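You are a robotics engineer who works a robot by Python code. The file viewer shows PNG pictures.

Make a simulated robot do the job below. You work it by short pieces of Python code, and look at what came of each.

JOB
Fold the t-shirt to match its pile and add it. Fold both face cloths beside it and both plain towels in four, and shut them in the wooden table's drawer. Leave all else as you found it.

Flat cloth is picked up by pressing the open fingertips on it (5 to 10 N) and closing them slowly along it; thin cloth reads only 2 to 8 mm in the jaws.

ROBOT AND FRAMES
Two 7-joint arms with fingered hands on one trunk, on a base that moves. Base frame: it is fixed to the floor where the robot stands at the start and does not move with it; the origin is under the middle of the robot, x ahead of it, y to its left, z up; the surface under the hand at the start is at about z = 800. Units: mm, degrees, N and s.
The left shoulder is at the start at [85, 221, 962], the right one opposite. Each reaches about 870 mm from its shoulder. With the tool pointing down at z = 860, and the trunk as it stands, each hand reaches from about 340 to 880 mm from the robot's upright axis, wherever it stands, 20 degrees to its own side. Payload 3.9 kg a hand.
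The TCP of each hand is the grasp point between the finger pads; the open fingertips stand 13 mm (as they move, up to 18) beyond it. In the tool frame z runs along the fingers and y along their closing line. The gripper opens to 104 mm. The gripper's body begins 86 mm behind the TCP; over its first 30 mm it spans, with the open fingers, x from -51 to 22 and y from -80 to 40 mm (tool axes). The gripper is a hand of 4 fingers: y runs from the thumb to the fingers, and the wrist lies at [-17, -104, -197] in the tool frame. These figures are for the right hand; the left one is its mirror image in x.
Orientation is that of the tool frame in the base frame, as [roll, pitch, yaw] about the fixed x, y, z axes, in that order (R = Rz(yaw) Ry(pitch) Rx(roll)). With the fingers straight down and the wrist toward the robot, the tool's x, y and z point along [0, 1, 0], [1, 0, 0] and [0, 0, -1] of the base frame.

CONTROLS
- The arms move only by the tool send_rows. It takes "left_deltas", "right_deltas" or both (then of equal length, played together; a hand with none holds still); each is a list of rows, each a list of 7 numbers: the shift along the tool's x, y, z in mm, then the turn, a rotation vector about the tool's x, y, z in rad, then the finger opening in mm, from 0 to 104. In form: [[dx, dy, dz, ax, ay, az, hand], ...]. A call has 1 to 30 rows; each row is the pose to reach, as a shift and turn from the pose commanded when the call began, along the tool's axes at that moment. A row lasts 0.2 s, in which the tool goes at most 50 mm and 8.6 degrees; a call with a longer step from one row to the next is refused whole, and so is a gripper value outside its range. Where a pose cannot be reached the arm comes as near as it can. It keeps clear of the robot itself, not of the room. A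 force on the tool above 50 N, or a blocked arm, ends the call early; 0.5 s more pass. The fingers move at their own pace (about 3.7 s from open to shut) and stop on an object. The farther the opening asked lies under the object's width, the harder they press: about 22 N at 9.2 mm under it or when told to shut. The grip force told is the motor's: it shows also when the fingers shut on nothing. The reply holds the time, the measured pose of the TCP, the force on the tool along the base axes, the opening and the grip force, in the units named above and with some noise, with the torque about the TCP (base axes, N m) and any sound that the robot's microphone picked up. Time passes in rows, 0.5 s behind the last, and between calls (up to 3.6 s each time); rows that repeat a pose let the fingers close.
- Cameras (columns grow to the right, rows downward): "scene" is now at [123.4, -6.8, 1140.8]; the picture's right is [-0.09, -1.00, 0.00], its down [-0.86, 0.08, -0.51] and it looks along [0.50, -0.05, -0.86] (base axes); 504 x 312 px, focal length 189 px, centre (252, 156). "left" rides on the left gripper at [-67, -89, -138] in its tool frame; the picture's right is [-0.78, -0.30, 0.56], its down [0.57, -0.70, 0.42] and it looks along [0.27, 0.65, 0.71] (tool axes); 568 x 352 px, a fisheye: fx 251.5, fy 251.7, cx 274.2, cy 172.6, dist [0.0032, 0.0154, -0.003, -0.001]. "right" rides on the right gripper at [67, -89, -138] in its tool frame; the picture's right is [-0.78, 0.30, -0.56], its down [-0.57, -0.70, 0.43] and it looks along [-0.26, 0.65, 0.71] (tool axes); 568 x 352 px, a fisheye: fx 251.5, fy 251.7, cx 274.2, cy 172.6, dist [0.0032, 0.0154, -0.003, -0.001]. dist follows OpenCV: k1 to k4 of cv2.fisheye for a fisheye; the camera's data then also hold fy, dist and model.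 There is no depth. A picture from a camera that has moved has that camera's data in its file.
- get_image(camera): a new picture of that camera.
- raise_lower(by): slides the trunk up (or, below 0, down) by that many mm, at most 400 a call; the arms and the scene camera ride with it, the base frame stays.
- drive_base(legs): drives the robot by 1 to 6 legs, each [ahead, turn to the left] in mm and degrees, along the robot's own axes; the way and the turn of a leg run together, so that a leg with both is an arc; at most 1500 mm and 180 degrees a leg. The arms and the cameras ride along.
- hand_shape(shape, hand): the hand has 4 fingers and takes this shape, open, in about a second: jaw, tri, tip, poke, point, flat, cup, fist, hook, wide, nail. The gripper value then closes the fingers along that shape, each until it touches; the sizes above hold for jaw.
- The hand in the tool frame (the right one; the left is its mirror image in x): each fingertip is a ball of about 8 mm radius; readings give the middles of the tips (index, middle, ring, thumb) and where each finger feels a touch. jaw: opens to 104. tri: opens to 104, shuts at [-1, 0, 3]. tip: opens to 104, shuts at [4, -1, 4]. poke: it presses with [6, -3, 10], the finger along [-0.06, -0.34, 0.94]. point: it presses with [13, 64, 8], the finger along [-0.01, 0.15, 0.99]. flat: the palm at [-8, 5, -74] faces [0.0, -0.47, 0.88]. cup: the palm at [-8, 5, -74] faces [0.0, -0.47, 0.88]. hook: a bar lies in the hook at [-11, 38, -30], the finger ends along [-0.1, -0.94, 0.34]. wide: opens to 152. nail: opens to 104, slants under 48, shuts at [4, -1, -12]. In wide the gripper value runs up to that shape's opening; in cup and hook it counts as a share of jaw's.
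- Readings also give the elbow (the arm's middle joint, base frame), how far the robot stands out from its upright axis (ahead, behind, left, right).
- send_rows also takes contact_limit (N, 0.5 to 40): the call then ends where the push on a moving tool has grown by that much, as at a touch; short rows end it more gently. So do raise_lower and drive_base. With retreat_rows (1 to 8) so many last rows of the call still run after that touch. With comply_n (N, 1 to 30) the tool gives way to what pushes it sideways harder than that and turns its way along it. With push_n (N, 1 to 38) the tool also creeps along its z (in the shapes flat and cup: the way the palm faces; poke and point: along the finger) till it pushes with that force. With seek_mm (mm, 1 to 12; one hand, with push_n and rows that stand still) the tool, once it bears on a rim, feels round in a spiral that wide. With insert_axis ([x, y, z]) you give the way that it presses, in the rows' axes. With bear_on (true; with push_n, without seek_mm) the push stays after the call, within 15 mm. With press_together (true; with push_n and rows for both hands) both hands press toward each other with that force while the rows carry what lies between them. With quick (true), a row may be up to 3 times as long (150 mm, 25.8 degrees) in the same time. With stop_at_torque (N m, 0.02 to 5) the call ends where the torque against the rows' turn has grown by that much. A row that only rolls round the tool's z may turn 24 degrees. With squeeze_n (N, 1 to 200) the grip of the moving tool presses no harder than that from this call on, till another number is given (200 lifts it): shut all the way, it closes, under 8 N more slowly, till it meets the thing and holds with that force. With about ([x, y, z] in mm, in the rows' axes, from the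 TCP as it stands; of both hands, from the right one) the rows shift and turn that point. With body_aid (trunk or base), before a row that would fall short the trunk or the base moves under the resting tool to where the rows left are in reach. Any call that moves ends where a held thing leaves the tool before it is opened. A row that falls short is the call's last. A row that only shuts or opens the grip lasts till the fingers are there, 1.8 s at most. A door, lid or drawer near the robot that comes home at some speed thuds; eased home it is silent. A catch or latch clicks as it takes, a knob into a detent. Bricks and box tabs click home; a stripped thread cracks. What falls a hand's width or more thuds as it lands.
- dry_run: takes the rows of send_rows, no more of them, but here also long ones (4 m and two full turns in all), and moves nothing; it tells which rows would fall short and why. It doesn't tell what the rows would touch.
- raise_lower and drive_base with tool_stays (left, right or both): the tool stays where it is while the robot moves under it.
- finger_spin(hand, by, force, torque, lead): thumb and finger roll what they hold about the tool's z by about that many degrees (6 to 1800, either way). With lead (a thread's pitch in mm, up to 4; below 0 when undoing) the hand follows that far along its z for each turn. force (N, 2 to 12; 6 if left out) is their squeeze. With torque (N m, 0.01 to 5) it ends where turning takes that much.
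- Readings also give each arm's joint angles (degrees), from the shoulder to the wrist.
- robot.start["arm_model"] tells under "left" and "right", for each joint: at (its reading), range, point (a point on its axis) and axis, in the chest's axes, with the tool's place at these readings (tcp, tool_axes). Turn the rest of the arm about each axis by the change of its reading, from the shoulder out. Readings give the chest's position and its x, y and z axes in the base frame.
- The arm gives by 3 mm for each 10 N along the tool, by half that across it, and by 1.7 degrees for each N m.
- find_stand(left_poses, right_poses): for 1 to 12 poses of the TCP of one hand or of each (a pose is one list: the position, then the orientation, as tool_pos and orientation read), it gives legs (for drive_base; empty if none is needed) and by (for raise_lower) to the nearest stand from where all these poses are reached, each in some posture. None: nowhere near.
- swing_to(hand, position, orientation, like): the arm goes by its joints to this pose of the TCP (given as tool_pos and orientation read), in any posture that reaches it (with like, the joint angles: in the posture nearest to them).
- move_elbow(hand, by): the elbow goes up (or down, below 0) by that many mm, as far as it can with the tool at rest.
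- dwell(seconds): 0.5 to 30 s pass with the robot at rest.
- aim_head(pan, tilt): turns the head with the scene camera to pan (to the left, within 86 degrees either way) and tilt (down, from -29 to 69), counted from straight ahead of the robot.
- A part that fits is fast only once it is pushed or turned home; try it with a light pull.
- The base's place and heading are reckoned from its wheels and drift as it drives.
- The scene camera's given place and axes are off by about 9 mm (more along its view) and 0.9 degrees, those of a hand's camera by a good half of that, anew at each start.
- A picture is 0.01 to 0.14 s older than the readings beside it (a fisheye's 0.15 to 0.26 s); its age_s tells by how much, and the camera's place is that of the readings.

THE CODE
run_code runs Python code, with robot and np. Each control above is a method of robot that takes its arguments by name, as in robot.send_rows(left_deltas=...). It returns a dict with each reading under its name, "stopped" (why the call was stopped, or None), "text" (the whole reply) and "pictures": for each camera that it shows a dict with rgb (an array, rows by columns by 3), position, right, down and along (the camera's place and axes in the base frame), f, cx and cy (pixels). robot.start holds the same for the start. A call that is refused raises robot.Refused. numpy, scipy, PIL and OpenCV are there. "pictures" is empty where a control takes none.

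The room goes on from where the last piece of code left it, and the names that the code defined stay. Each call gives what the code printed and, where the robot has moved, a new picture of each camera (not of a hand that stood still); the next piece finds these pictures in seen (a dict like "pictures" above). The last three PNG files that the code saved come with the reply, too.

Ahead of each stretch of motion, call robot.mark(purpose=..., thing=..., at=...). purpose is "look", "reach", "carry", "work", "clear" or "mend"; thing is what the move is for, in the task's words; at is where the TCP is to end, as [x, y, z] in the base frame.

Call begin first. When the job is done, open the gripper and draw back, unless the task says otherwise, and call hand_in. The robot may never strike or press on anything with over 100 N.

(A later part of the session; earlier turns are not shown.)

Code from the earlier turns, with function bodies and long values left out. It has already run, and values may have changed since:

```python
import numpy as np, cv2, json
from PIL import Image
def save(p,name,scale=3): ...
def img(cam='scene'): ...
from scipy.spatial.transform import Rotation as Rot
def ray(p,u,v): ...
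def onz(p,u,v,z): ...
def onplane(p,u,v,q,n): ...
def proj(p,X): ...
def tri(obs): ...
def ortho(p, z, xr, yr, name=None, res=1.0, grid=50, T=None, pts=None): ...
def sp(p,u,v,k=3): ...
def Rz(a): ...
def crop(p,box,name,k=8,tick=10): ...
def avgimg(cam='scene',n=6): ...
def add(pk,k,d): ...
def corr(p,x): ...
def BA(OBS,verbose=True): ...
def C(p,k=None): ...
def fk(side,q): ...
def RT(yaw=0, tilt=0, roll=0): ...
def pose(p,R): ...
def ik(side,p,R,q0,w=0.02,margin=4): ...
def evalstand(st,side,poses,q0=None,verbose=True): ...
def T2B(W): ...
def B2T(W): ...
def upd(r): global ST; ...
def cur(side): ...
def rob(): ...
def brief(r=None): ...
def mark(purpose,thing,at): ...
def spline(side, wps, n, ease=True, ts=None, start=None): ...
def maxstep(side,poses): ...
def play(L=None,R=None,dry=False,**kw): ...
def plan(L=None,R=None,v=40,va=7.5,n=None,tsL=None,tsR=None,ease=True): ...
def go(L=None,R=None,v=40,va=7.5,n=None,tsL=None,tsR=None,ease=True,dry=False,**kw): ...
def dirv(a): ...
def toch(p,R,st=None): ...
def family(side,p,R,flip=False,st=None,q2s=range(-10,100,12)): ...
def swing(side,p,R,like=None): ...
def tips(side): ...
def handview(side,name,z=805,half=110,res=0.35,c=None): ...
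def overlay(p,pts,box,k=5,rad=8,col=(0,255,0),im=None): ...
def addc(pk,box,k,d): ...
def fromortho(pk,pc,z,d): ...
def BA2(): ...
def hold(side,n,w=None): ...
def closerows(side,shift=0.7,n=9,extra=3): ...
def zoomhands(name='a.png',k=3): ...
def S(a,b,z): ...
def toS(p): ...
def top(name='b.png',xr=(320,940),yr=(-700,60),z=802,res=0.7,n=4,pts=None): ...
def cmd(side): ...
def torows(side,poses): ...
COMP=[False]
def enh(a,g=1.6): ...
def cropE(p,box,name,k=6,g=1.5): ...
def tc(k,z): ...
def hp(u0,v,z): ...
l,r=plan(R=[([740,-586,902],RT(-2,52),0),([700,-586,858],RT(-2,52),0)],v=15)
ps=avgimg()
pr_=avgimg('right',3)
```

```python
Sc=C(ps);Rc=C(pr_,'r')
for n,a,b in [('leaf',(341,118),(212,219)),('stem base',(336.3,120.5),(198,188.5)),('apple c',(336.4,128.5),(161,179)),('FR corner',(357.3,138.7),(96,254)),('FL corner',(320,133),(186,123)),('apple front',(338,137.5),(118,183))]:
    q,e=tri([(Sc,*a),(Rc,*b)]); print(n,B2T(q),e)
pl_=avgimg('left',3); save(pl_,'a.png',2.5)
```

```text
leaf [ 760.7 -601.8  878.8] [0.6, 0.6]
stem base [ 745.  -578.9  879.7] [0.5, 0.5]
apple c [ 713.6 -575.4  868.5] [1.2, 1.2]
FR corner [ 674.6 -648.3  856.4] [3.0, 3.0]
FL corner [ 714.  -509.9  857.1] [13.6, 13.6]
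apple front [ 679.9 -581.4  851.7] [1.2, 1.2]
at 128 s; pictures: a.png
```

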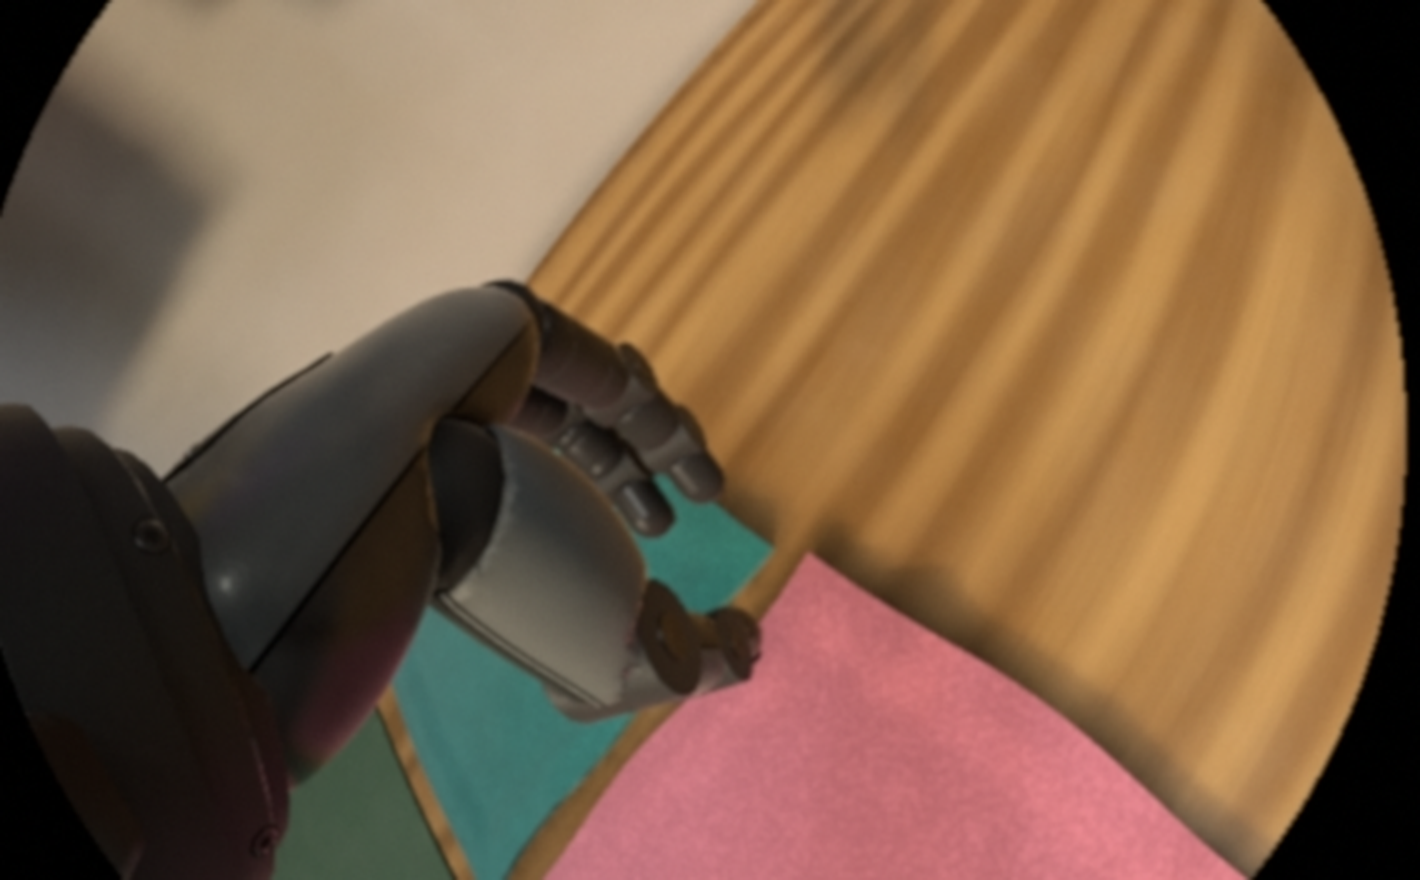

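```python
def Ry(t): return Rot.from_euler('y',-t,degrees=True).as_matrix()
def pairR(side,t,yaw=20,t0=9,psi=0): return Rz(psi)@Ry(t)@RT(-yaw if side=='left' else yaw,t0)
path=[(700,850,0),(760,950,5),(850,1030,25),(870,1020,30),(790,942,35),(690,858,38)]
for hd in (-20,-26):
    st=(82,-251,hd,1200); print(st)
    evalstand(st,'left',[([u,-540,z],pairR('left',t)) for u,z,t in path],[40,30,-50,100,30,-60,50])
    evalstand(st,'right',[([u,-640,z],pairR('right',t)) for u,z,t in path],[30,30,-30,100,30,-60,20])
```

```text
(82, -251, -20, 1200)
l [ 700 -540  850] err 0.0 0.0 q [ 51.  12. -61.  69.   7. -66.  72.] elb [ 455. -153. 1031.]
l [ 760 -540  950] err 0.0 0.0 q [ 60.  14. -56.  68.  12. -68.  65.] elb [ 482. -163. 1077.]
l [ 850 -540 1030] err 0.0 0.0 q [ 69.  15. -61.  55.  -1. -55.  71.] elb [ 495. -177. 1115.]
l [ 870 -540 1020] err 0.0 0.0 q [ 69.  13. -64.  47.  -8. -49.  77.] elb [ 490. -186. 1113.]
l [ 790 -540  942] err 0.0 0.0 q [ 58.  15. -71.  60. -24. -60.  90.] elb [ 475. -155. 1060.]
l [ 690 -540  858] err 0.0 0.0 q [ 48.  11. -80.  63. -36. -70.  99.] elb [ 440. -149. 1013.]
r [ 700 -640  850] err 0.0 0.0 q [ 38.  30. -28.  75.  56. -53. -17.] elb [ 231. -658. 1020.]
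r [ 760 -640  950] err 0.0 0.0 q [ 51.  28. -26.  68.  58. -55. -18.] elb [ 280. -653. 1066.]
r [ 850 -640 1030] err 0.0 0.0 q [ 62.  22. -23.  51.  65. -37. -34.] elb [ 324. -624. 1106.]
r [ 870 -640 1020] err 0.0 0.0 q [ 65.  19. -19.  41.  74. -32. -49.] elb [ 337. -607. 1117.]
r [ 790 -640  942] err 0.0 0.0 q [ 38.  23. -17.  72.  67. -27. -46.] elb [ 245. -631. 1009.]
r [ 690 -640  858] err 0.0 0.0 q [ 17.  25. -14.  87.  79. -23. -63.] elb [ 142. -628.  956.]
(82, -251, -26, 1200)
l [ 700 -540  850] err 0.0 0.0 q [ 46.  19. -58.  77.   6. -69.  73.] elb [ 472. -148. 1021.]
l [ 760 -540  950] err 0.0 0.0 q [ 55.  22. -53.  76.  11. -71.  66.] elb [ 500. -157. 1065.]
l [ 850 -540 1030] err 0.0 0.0 q [ 63.  24. -57.  65.  -3. -59.  70.] elb [ 516. -168. 1101.]
l [ 870 -540 1020] err 0.0 0.0 q [ 63.  23. -60.  58. -10. -54.  75.] elb [ 513. -173. 1099.]
l [ 790 -540  942] err 0.0 0.0 q [ 52.  23. -66.  68. -26. -63.  87.] elb [ 492. -148. 1048.]
l [ 690 -540  858] err 0.0 0.0 q [ 44.  18. -75.  70. -38. -73.  97.] elb [ 456. -145. 1004.]
r [ 700 -640  850] err 0.0 0.0 q [ 45.  22. -31.  66.  56. -52. -21.] elb [ 233. -642. 1031.]
r [ 760 -640  950] err 0.0 0.0 q [ 58.  20. -29.  57.  59. -53. -22.] elb [ 281. -635. 1084.]
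r [ 850 -640 1030] err 0.1 0.0 q [ 75.  12. -22.  30.  75. -36. -49.] elb [ 331. -592. 1156.]
r [ 870 -640 1020] err 9.3 0.8 q [ 78.  10. -23.  21.  91. -30. -66.] elb [ 338. -581. 1171.]
r [ 790 -640  942] err 0.0 0.0 q [ 52.  28. -42.  64.  88. -14. -47.] elb [ 242. -666. 1065.]
r [ 690 -640  858] err 0.0 0.0 q [ 29.  33. -33.  82.  95. -12. -65.] elb [ 142. -671.  995.]
at 128 s; pictures: none, as the robot has not moved
```

```python
mark('mend','t-shirt',[680,-630,900])
go(R=[([720,-625,925],RT(45,4),34),([680,-630,900],pairR('right',0),40)],v=32)
upd(robot.drive_base(legs=[[0,-21]],tool_stays='right')); brief()
l,r=plan(L=[([660,-380,925],RT(-30,5),40),([705,-535,900],pairR('left',0),40)],v=38)
play(l,None,dry=True); play(l,None); brief()
ps=avgimg(); pr_=avgimg('right',3); pl_=avgimg('left',3)
zoomhands('a.png')
Image.fromarray(enh(np.hstack([handview('left',None,850,c=[720,-585],half=125,res=.38),handview('right',None,850,c=[720,-585],half=125,res=.38)]),1.4)).save('b.png')
```

```text
t 134.0 stopped None rob [  83.5 -251.9  -20.1 1202. ]
  l [ 617.7 -191.2  896.8] z [0.0, 0.01, -1.0] yaw -46.2 F [0.2, 0.1, 0.1] w 34.8 g 0.1 q [19, 90, -46, 134, 46, -39, 42] elb [ 380.  181. 1195.]
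  r [ 677.9 -633.4  900.7] z [0.15, 0.05, -0.99] yaw 19.8 F [0.0, -0.3, -0.3] w 38.9 g 0.1 q [40, 44, -38, 88, 61, -51, -4] elb [ 205. -707. 1059.]
every row is in reach
left fingertips at the last pose, as now bent (base frame): [[872.0, -263.0, 899.0], [872.0, -243.0, 899.0], [872.0, -222.0, 903.0], [823.0, -255.0, 894.0]]
t 137.1 stopped None rob [  83.5 -251.9  -20.1 1201.9]
  l [ 704.7 -535.   899.9] z [0.14, -0.05, -0.99] yaw -19.9 F [-0.5, 0.0, 0.0] w 38.5 g 0.1 q [58, 18, -65, 77, 16, -70, 74] elb [ 485. -139. 1067.]
  r [ 678.3 -633.3  900.2] z [0.15, 0.05, -0.99] yaw 19.8 F [0.1, -0.3, -0.2] w 38.9 g 0.0 q [40, 44, -38, 88, 61, -51, -4] elb [ 206. -707. 1059.]
   | left joints allow a turn about the tool's z of: [100.0, -40.0]
at 137 s; pictures: scene, right, left, a.png, b.png
```

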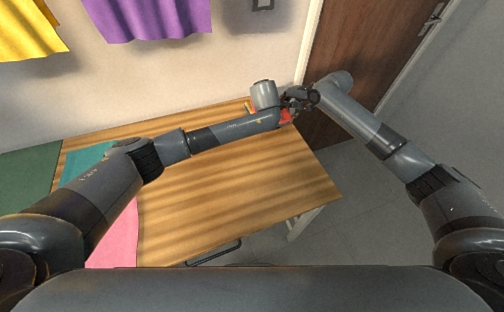

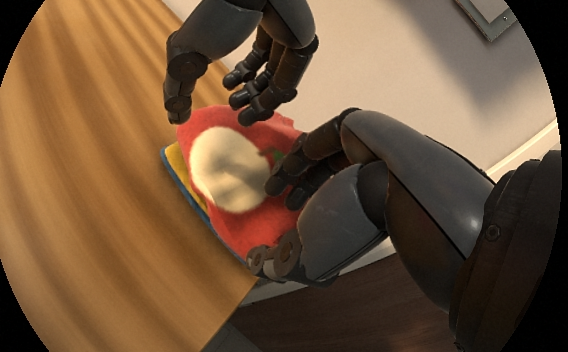

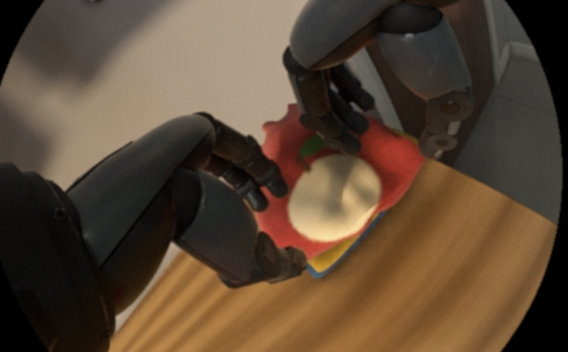

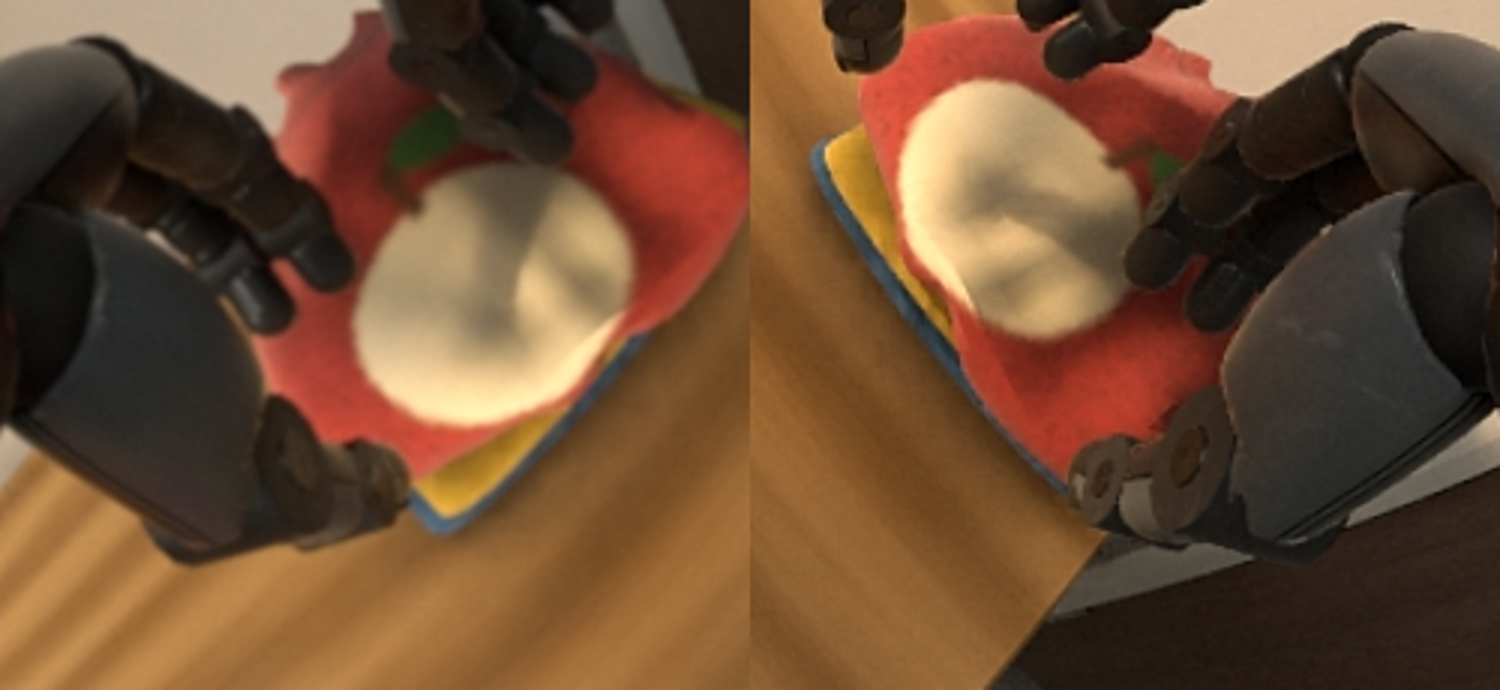

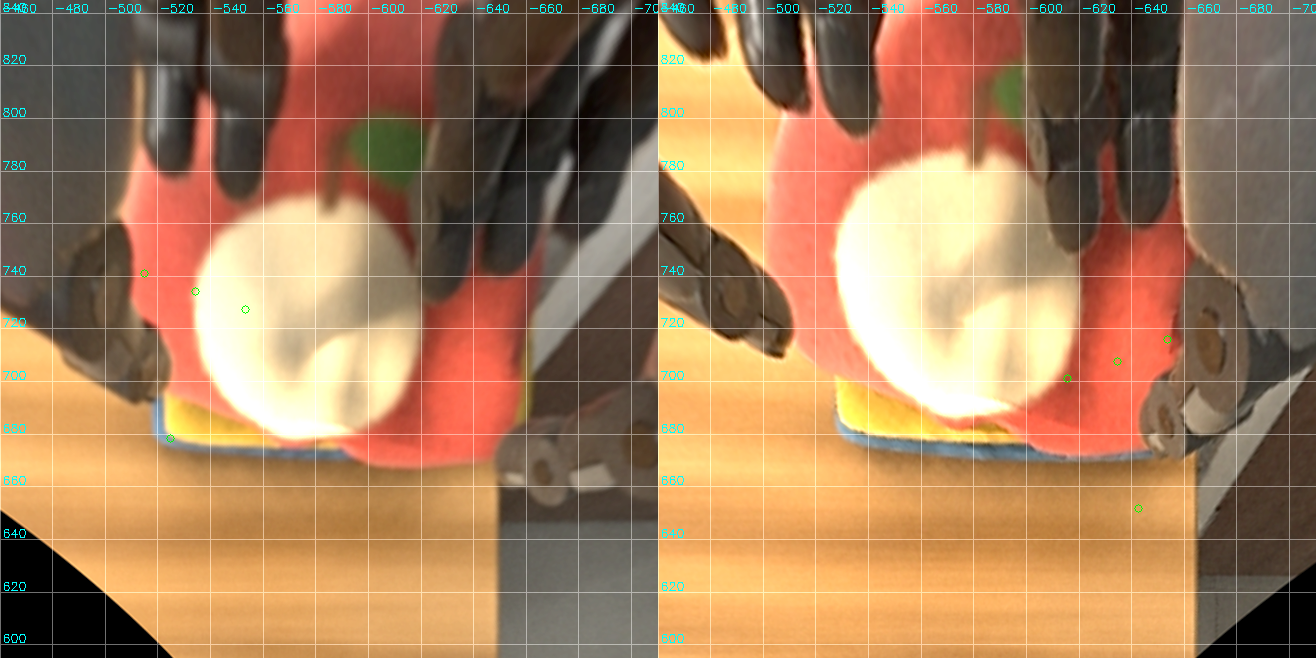

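```python
mark('mend','t-shirt',[684,-634,852])
go(L=[([705,-533,849],pairR('left',0),40)],R=[([684,-635,852],pairR('right',0),40)],v=14); brief()
zoomhands('a.png')
```

```text
t 138.6 stopped None rob [  83.5 -251.9  -20.1 1202.4]
  l [ 704.3 -532.8  854. ] z [0.16, -0.06, -0.99] yaw -20.0 F [-0.2, 0.8, 6.7] w 38.9 g 0.1 q [54, 17, -67, 72, 11, -64, 77] elb [ 473. -140. 1049.]
  r [ 683.2 -633.8  858.5] z [0.16, 0.05, -0.99] yaw 19.9 F [-0.6, -1.2, 8.4] w 39.2 g 0.0 q [39, 40, -39, 82, 60, -46, -8] elb [ 210. -695. 1046.]
   | left joints allow a turn about the tool's z of: [60.0, -40.0]
   | right joints allow a turn about the tool's z of: [20.0, -50.0]
at 139 s; pictures: scene, right, left, a.png
```

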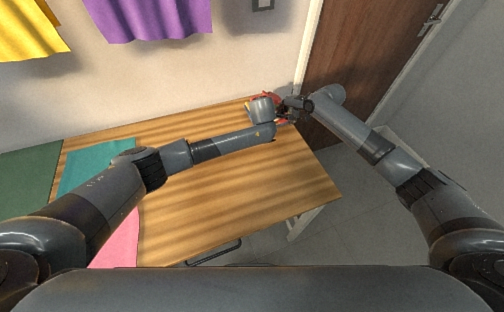

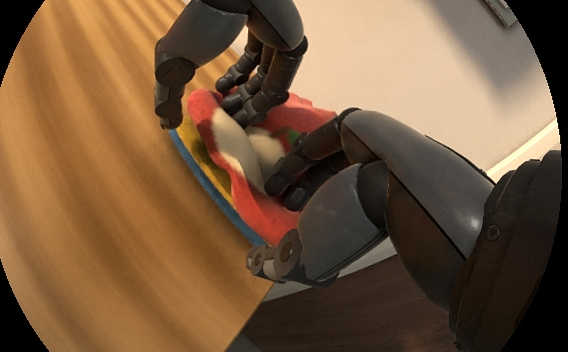

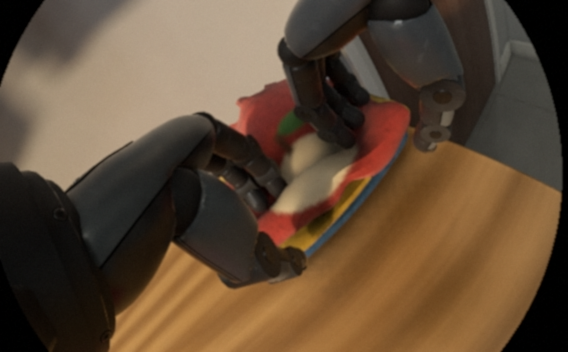

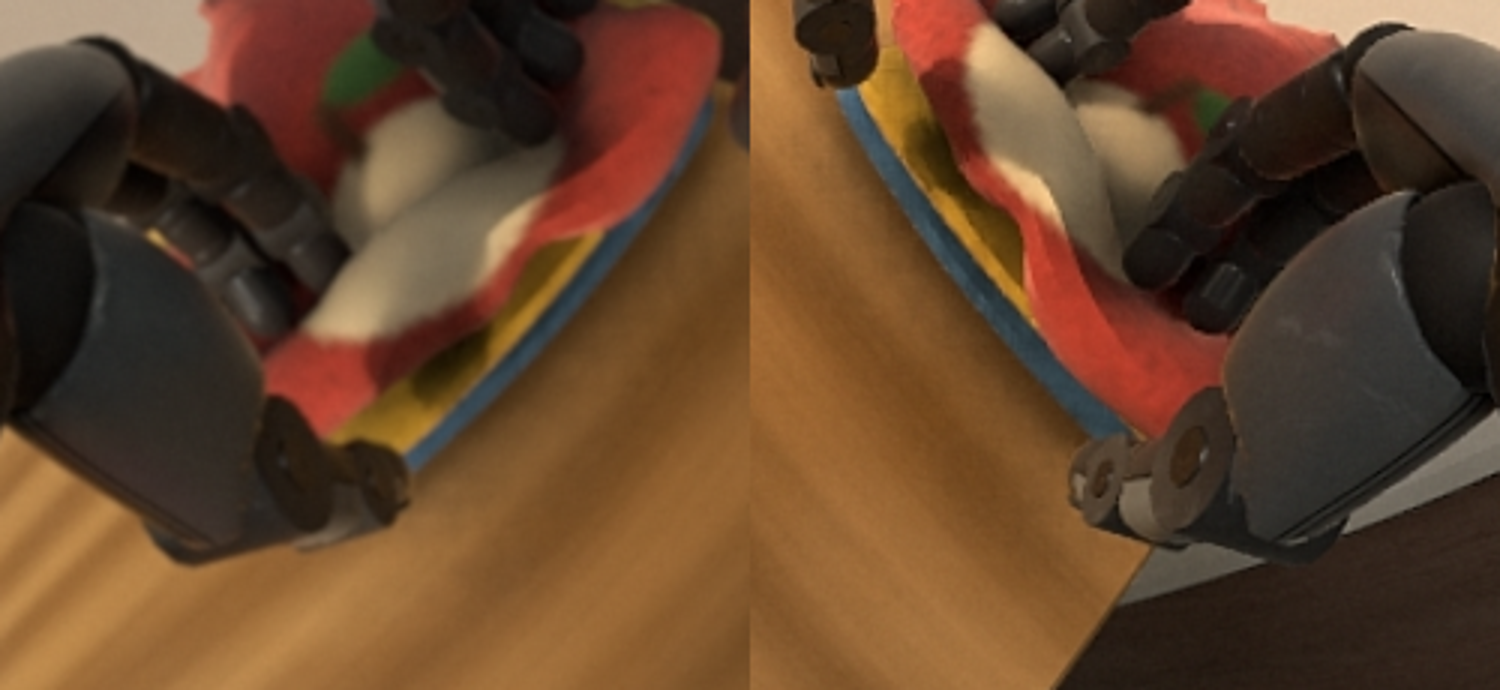

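```python
COMP[0]=False
mark('mend','t-shirt',cur('right')[0]+dirv(20)*13)
play(closerows('left',0.75,9),closerows('right',0.75,9)); brief()
zoomhands('a.png')
```

```text
t 141.2 stopped None rob [  83.5 -251.9  -20.1 1201.6]
  l [ 716.7 -538.4  856.4] z [0.16, -0.07, -0.99] yaw -20.0 F [1.5, 0.1, 9.8] w 3.0 g 21.9 q [56, 16, -68, 68, 13, -62, 76] elb [ 475. -150. 1057.]
  r [ 696.1 -628.5  860.2] z [0.16, 0.05, -0.99] yaw 19.9 F [-1.5, 0.1, 10.1] w 11.8 g 21.9 q [41, 38, -40, 79, 61, -46, -9] elb [ 223. -688. 1047.]
   | left_mean force: [1.2, -0.13, 10.05]
   | right_mean force: [-1.48, 0.52, 9.63]
   | left joints allow a turn about the tool's z of: [60.0, -40.0]
   | right joints allow a turn about the tool's z of: [20.0, -50.0]
at 142 s; pictures: scene, right, left, a.png
```

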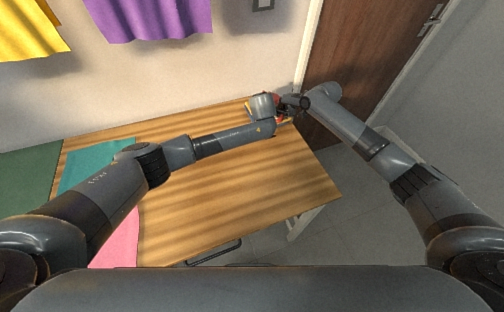

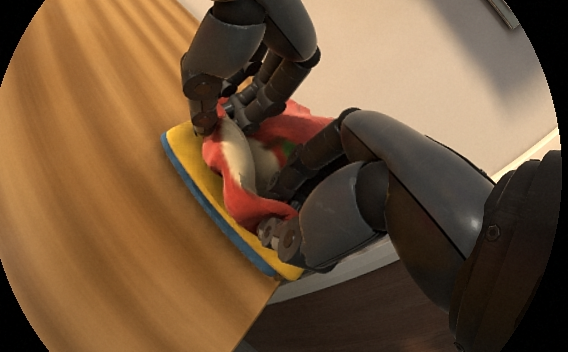

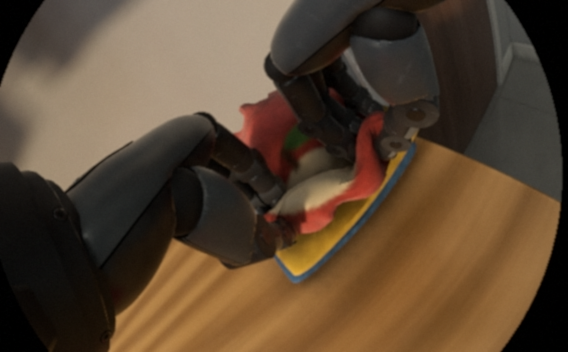

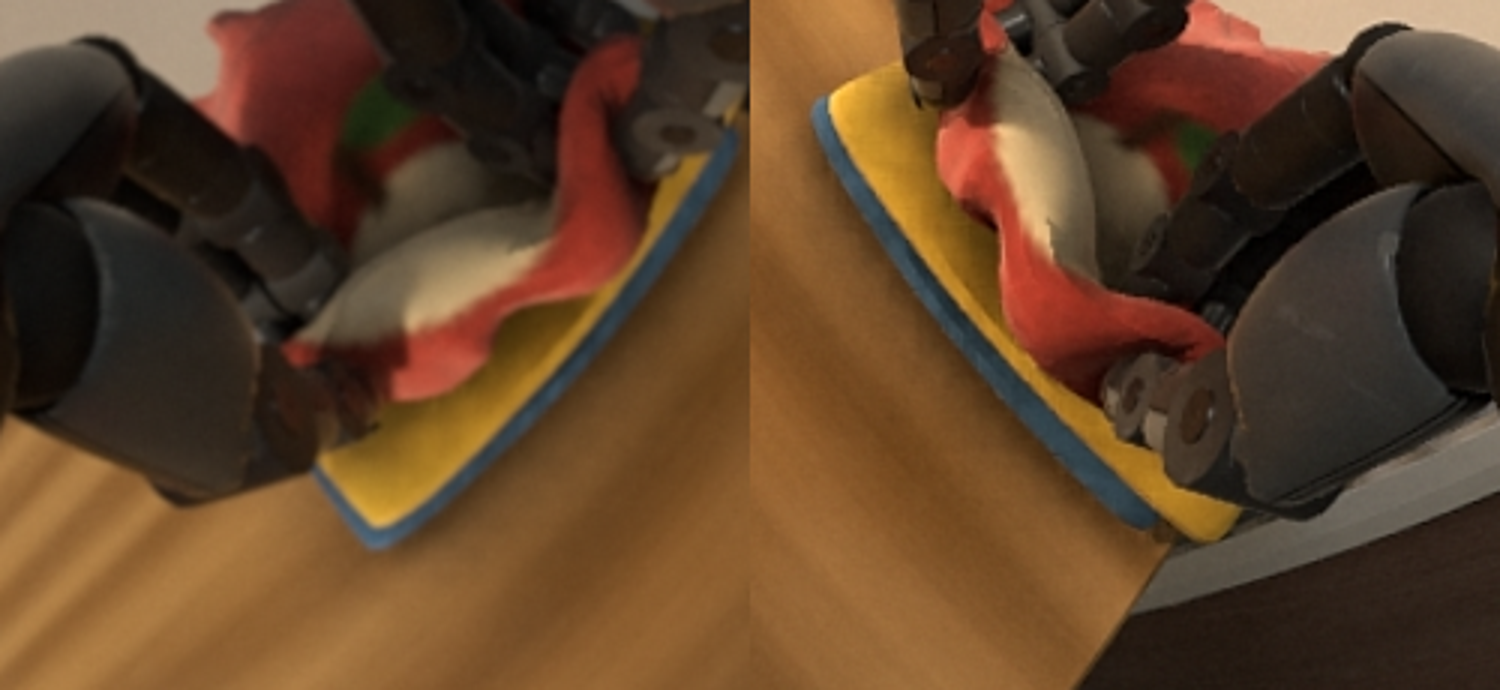

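```python
COMP[0]=True
mark('mend','t-shirt',[745,-638,945])
go(L=[([720,-537,890],pairR('left',2),0),([748,-534,942],pairR('left',5),0)],R=[([708,-632,893],pairR('right',2),0),([746,-637,945],pairR('right',5),0)],v=16); brief()
COMP[0]=False
zoomhands('a.png'); cropE(avgimg(),(230,50,350,150),'b.png',9,1.3)
```

```text
t 144.0 stopped None rob [  83.5 -251.9  -20.1 1202. ]
  l [ 750.3 -533.8  939.2] z [0.22, -0.05, -0.97] yaw -20.5 F [0.7, -1.6, -0.8] w 2.6 g 21.8 q [62, 19, -64, 72, 16, -68, 71] elb [ 495. -146. 1090.]
  r [ 748.1 -637.8  942.1] z [0.22, 0.05, -0.97] yaw 20.7 F [-0.7, 1.7, 0.0] w 8.5 g 21.6 q [52, 36, -38, 72, 66, -49, -12] elb [ 265. -681. 1085.]
   | left joints allow a turn about the tool's z of: [90.0, -30.0]
   | right joints allow a turn about the tool's z of: [20.0, -40.0]
at 144 s; pictures: scene, right, left, a.png, b.png
```

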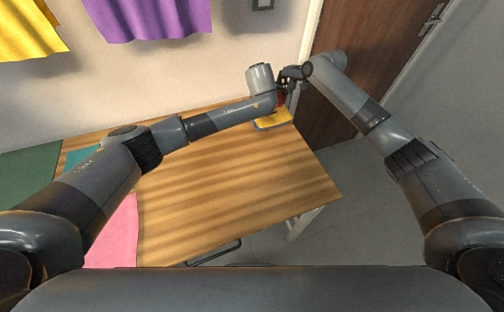

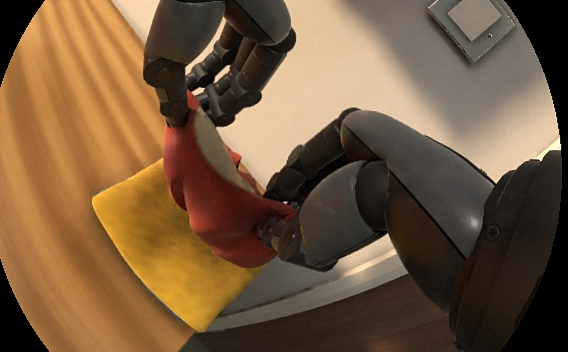

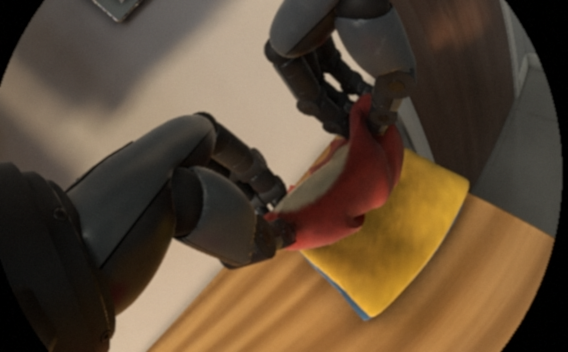

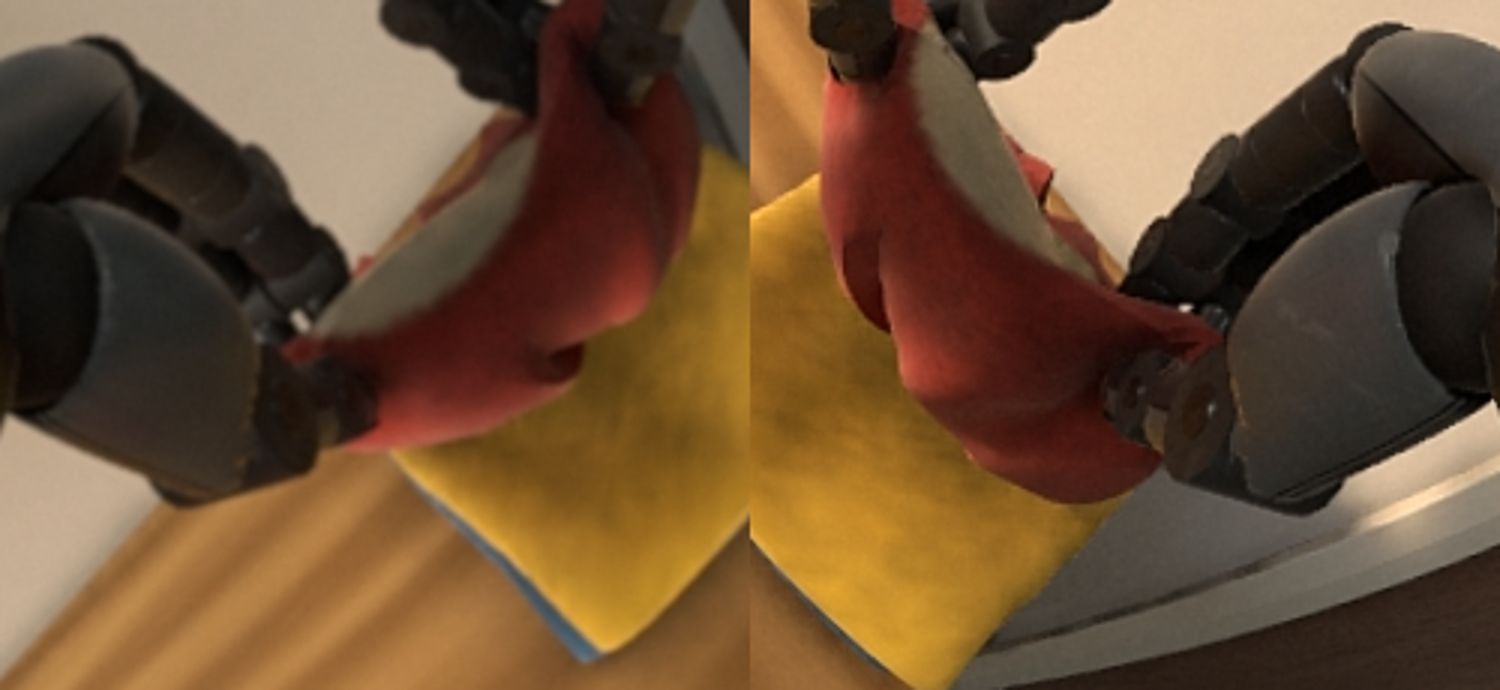

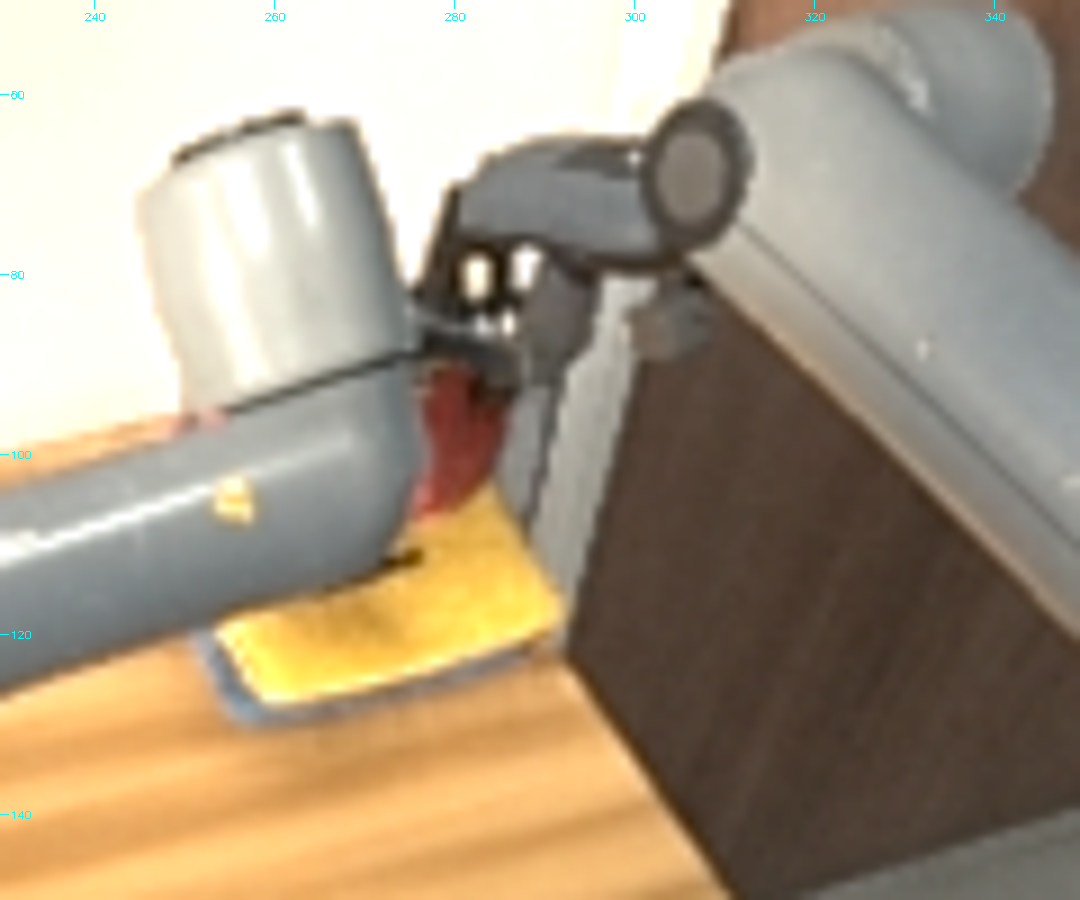

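```python
mark('mend','t-shirt',[815,-638,1048])
go(L=[([785,-535,1005],pairR('left',2),0),([815,-535,1046],pairR('left',0),0)],R=[([785,-638,1007],pairR('right',2),0),([815,-638,1048],pairR('right',0),0)],v=20); brief()
zoomhands('a.png'); cropE(avgimg(),(220,30,340,130),'b.png',9,1.3)
```

```text
t 146.7 stopped None rob [  83.5 -251.9  -20.1 1201.7]
  l [ 814.4 -535.2 1045.9] z [0.15, -0.05, -0.99] yaw -20.0 F [0.8, -1.4, -0.5] w 2.6 g 22.2 q [77, 17, -56, 57, 34, -67, 56] elb [ 507. -183. 1161.]
  r [ 814.8 -638.9 1048.5] z [0.15, 0.06, -0.99] yaw 19.8 F [-0.9, 1.4, -0.1] w 8.1 g 22.4 q [79, 24, -37, 35, 74, -58, -24] elb [ 354. -611. 1192.]
   | left joints allow a turn about the tool's z of: [60.0, -20.0]
   | right joints allow a turn about the tool's z of: [10.0, 0.0]
at 148 s; pictures: scene, right, left, a.png, b.png
```

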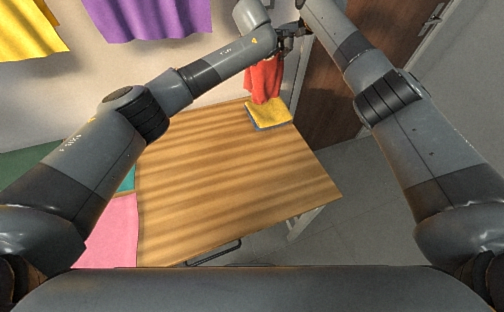

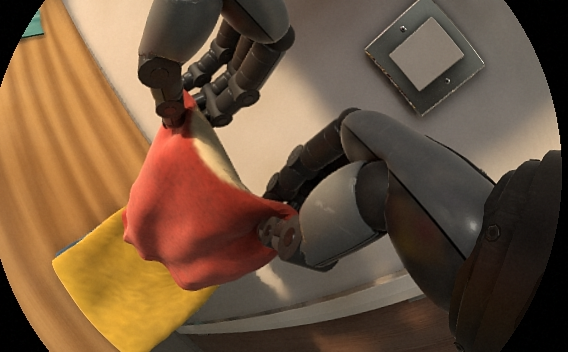

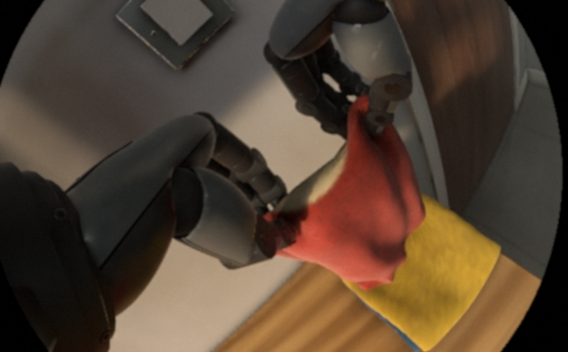

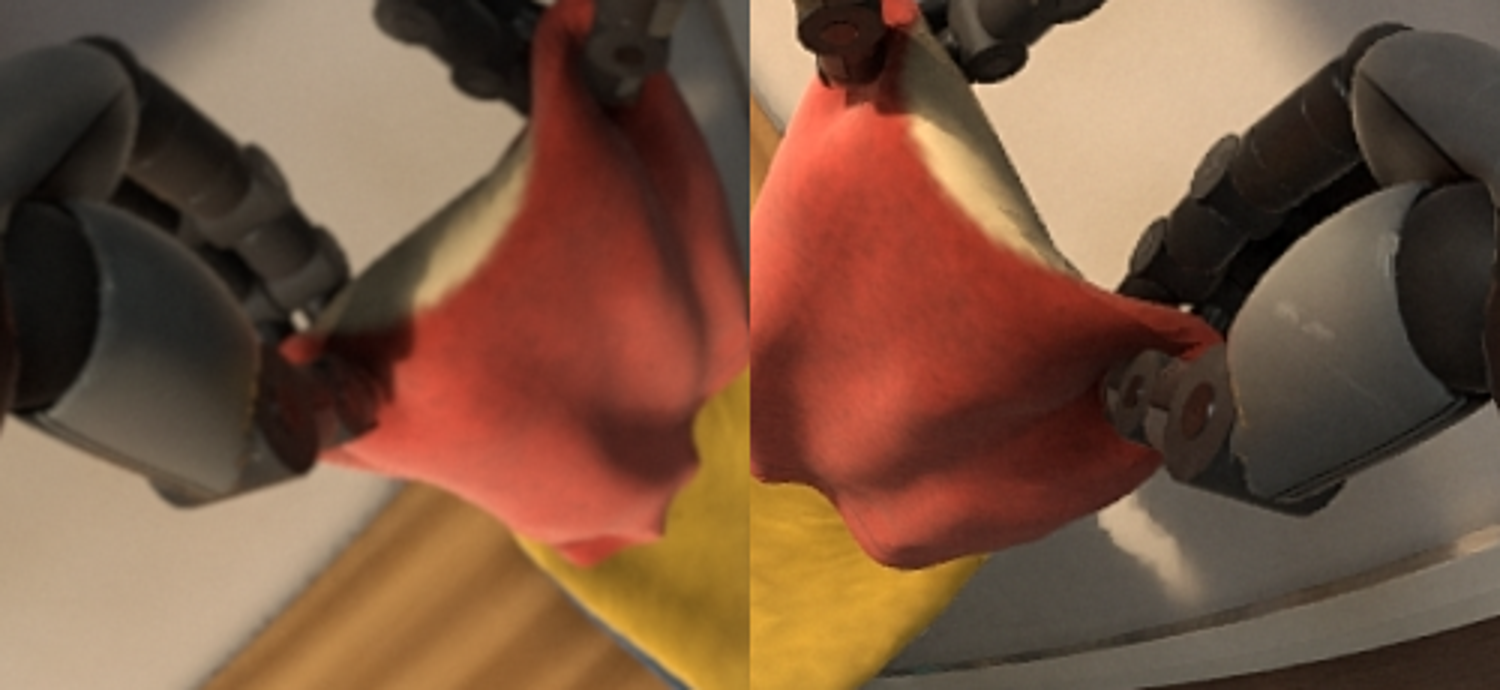

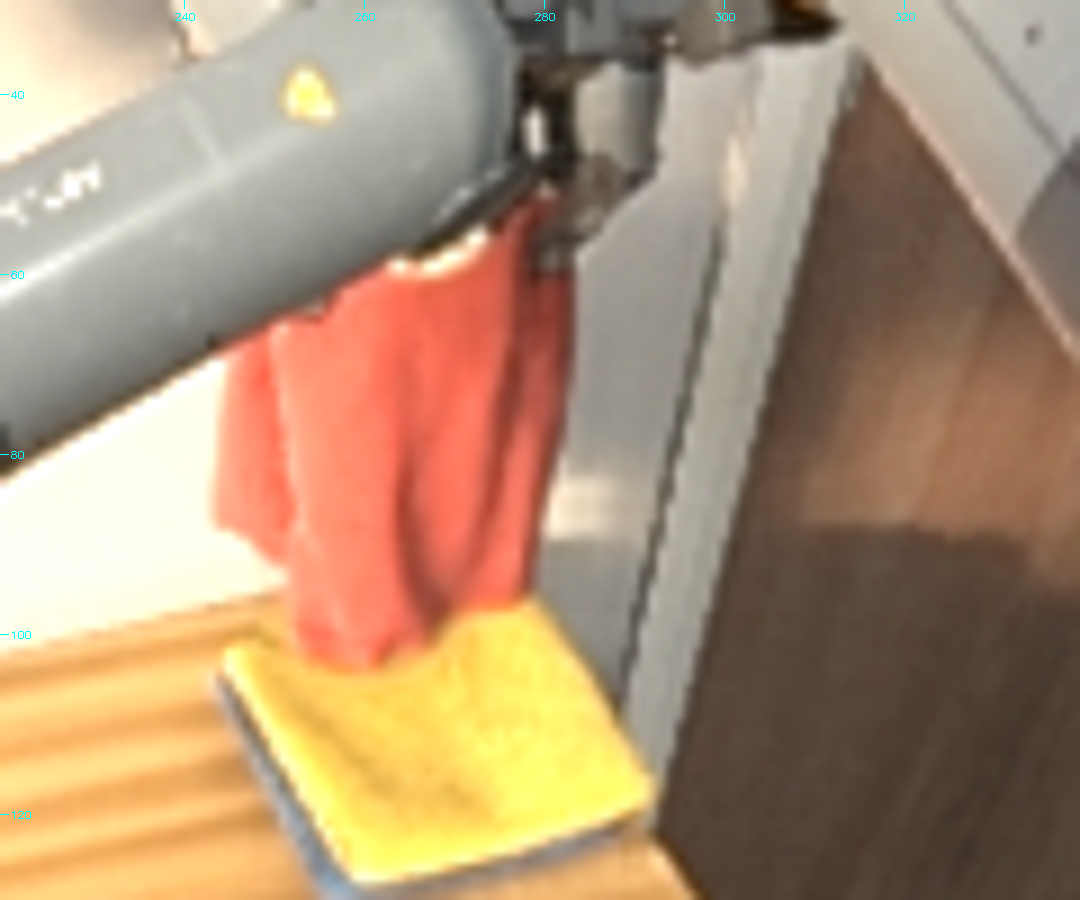

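```python
ps=avgimg(); pr_=avgimg('right',3); pl_=avgimg('left',3)
Sc=C(ps);Rc=C(pr_,'r');Lc=C(pl_,'l')
for n,ob in [('hem L',[(Sc,254,102),(Lc,365,287),(Rc,124,236)]),('hem R',[(Sc,277.5,96),(Lc,424,222),(Rc,192,289)]),('hem mid',[(Sc,266,101.5),(Lc,404,256),(Rc,158,262)])]:
    q,e=tri(ob); print(n,B2T(q),e)
def front(p,u,vr,zr,name,res=0.5):
    T=lambda W: T2B(np.stack([np.full_like(W[...,0],u),W[...,1],W[...,0]],-1))
    return ortho(p,0,zr,vr,name,res=res,T=T)
front(Sc,805,(-720,-450),(800,1100),'a.png');
for c in [(244.5,103),(259,127),(291,119),(278,96.5)]: print(B2T(onz(Sc,*c,835)))
```

```text
hem L [ 796.5 -538.9  870.4] [5.6, 10.2, 15.2]
hem R [ 802.1 -644.7  873. ] [2.8, 12.5, 10.6]
hem mid [ 800.6 -594.3  857.3] [2.0, 9.3, 8.6]
[ 851.8 -510.   835. ]
[ 690.3 -516.5  835. ]
[ 686.8 -662.3  835. ]
[ 842. -674.  835.]
at 149 s; pictures: a.png
```

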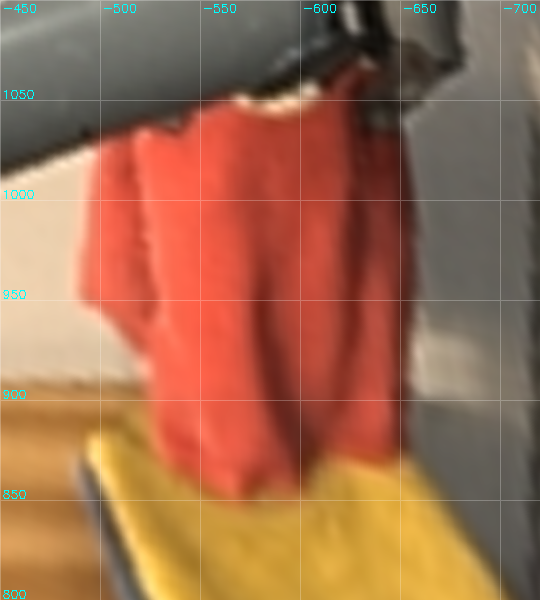

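```python
W=[(855,1045,22),(882,1030,36),(874,1004,36),(830,972,36),(785,940,36),(740,900,36),(703,859,36)]
l,r=plan(L=[([u,-540,z],pairR('left',t),0) for u,z,t in W],R=[([u,-643,z+3],pairR('right',t),0) for u,z,t in W],v=17,va=5)
print(len(l)); play(l[:30],r[:30],dry=True)
mark('mend','t-shirt',[703,-643,862])
play(l,r); brief()
zoomhands('a.png'); cropE(avgimg(),(220,60,340,160),'b.png',9,1.3)
```

```text
37
every row is in reach
left fingertips at the last pose, as now bent (base frame): [[895.0, -255.0, 904.0], [892.0, -236.0, 908.0], [885.0, -218.0, 910.0], [879.0, -245.0, 895.0]]
right fingertips at the last pose, as now bent (base frame): [[922.0, -330.0, 908.0], [934.0, -345.0, 912.0], [940.0, -364.0, 914.0], [914.0, -348.0, 898.0]]
t 158.4 stopped None rob [  83.5 -251.9  -20.1 1201.7]
  l [ 702.3 -540.5  859. ] z [0.7, -0.06, -0.71] yaw -27.4 F [0.9, 0.1, 0.4] w 2.6 g 22.3 q [52, 13, -83, 64, -30, -70, 101] elb [ 454. -150. 1029.]
  r [ 703.3 -643.4  863.1] z [0.7, 0.05, -0.71] yaw 27.3 F [0.9, -0.1, -0.3] w 7.8 g 21.9 q [24, 37, -29, 85, 82, -12, -52] elb [ 154. -676.  995.]
   | left joints allow a turn about the tool's z of: [110.0, -50.0]
   | right joints allow a turn about the tool's z of: [0.0, 0.0]
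at 158 s; pictures: scene, right, left, a.png, b.png
```

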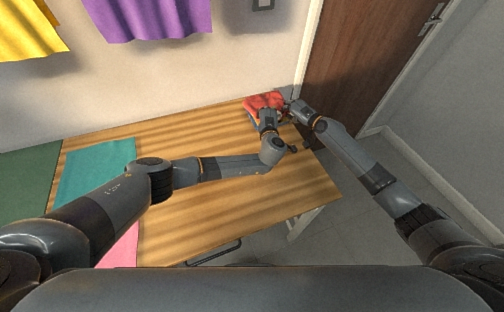

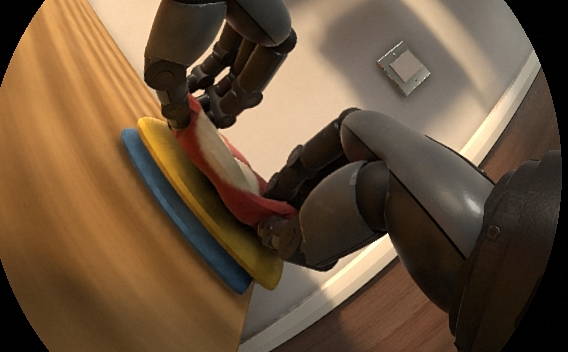

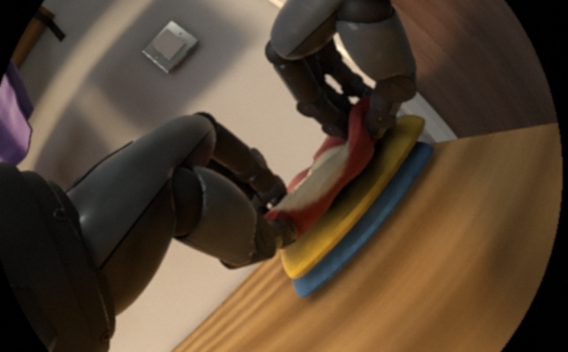

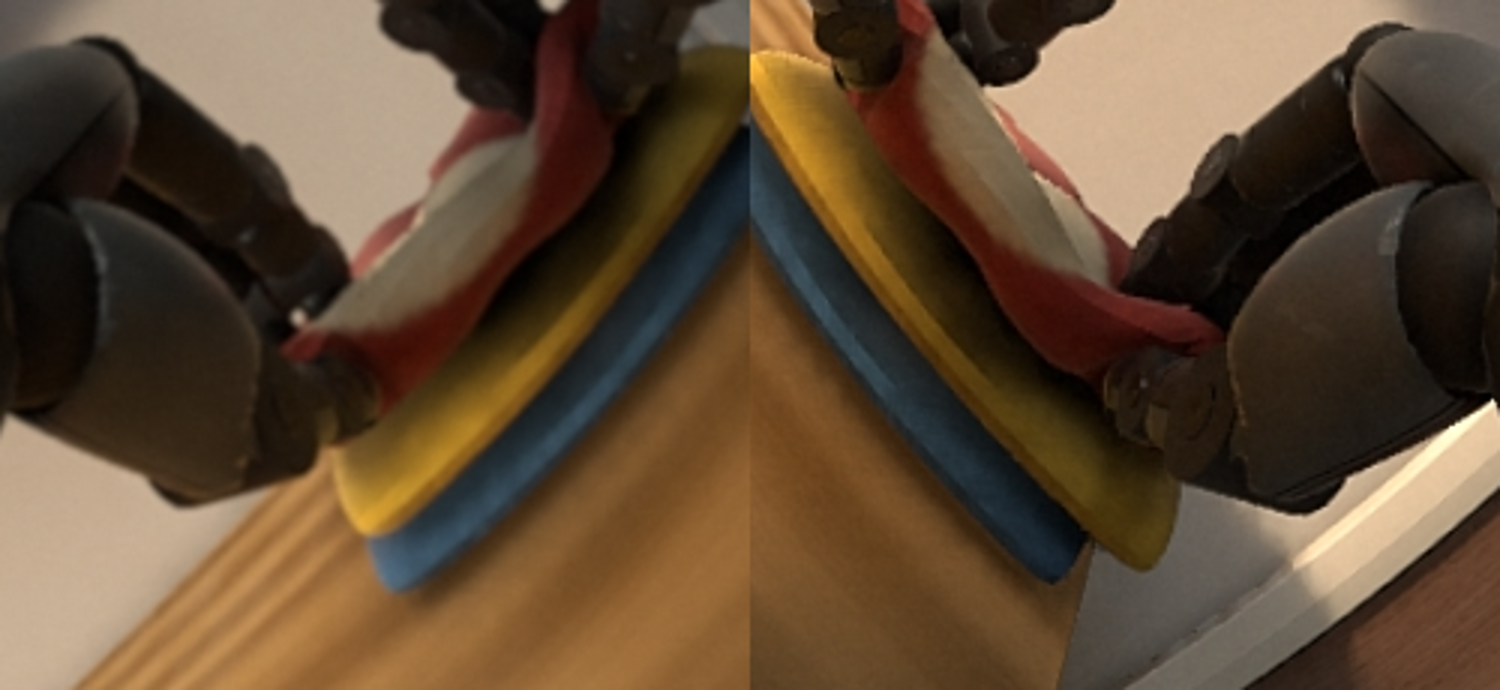

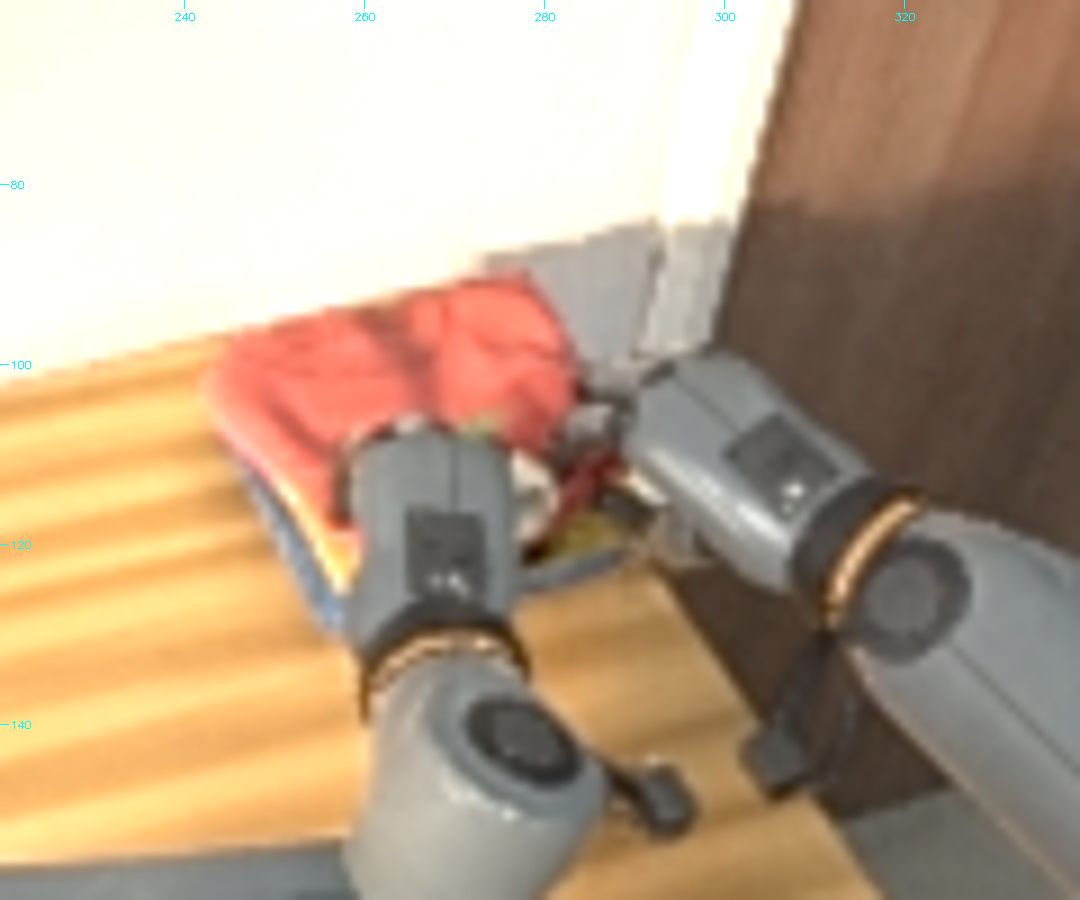

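```python
ps=avgimg()
pile=[[690,-514,0],[858,-508,0],[690,-670,0],[868,-676,0]]
ortho(C(ps),855,(650,950),(-750,-450),'a.png',T=T2B,res=0.4,pts=pile);
```

```text
at 158 s; pictures: a.png
```

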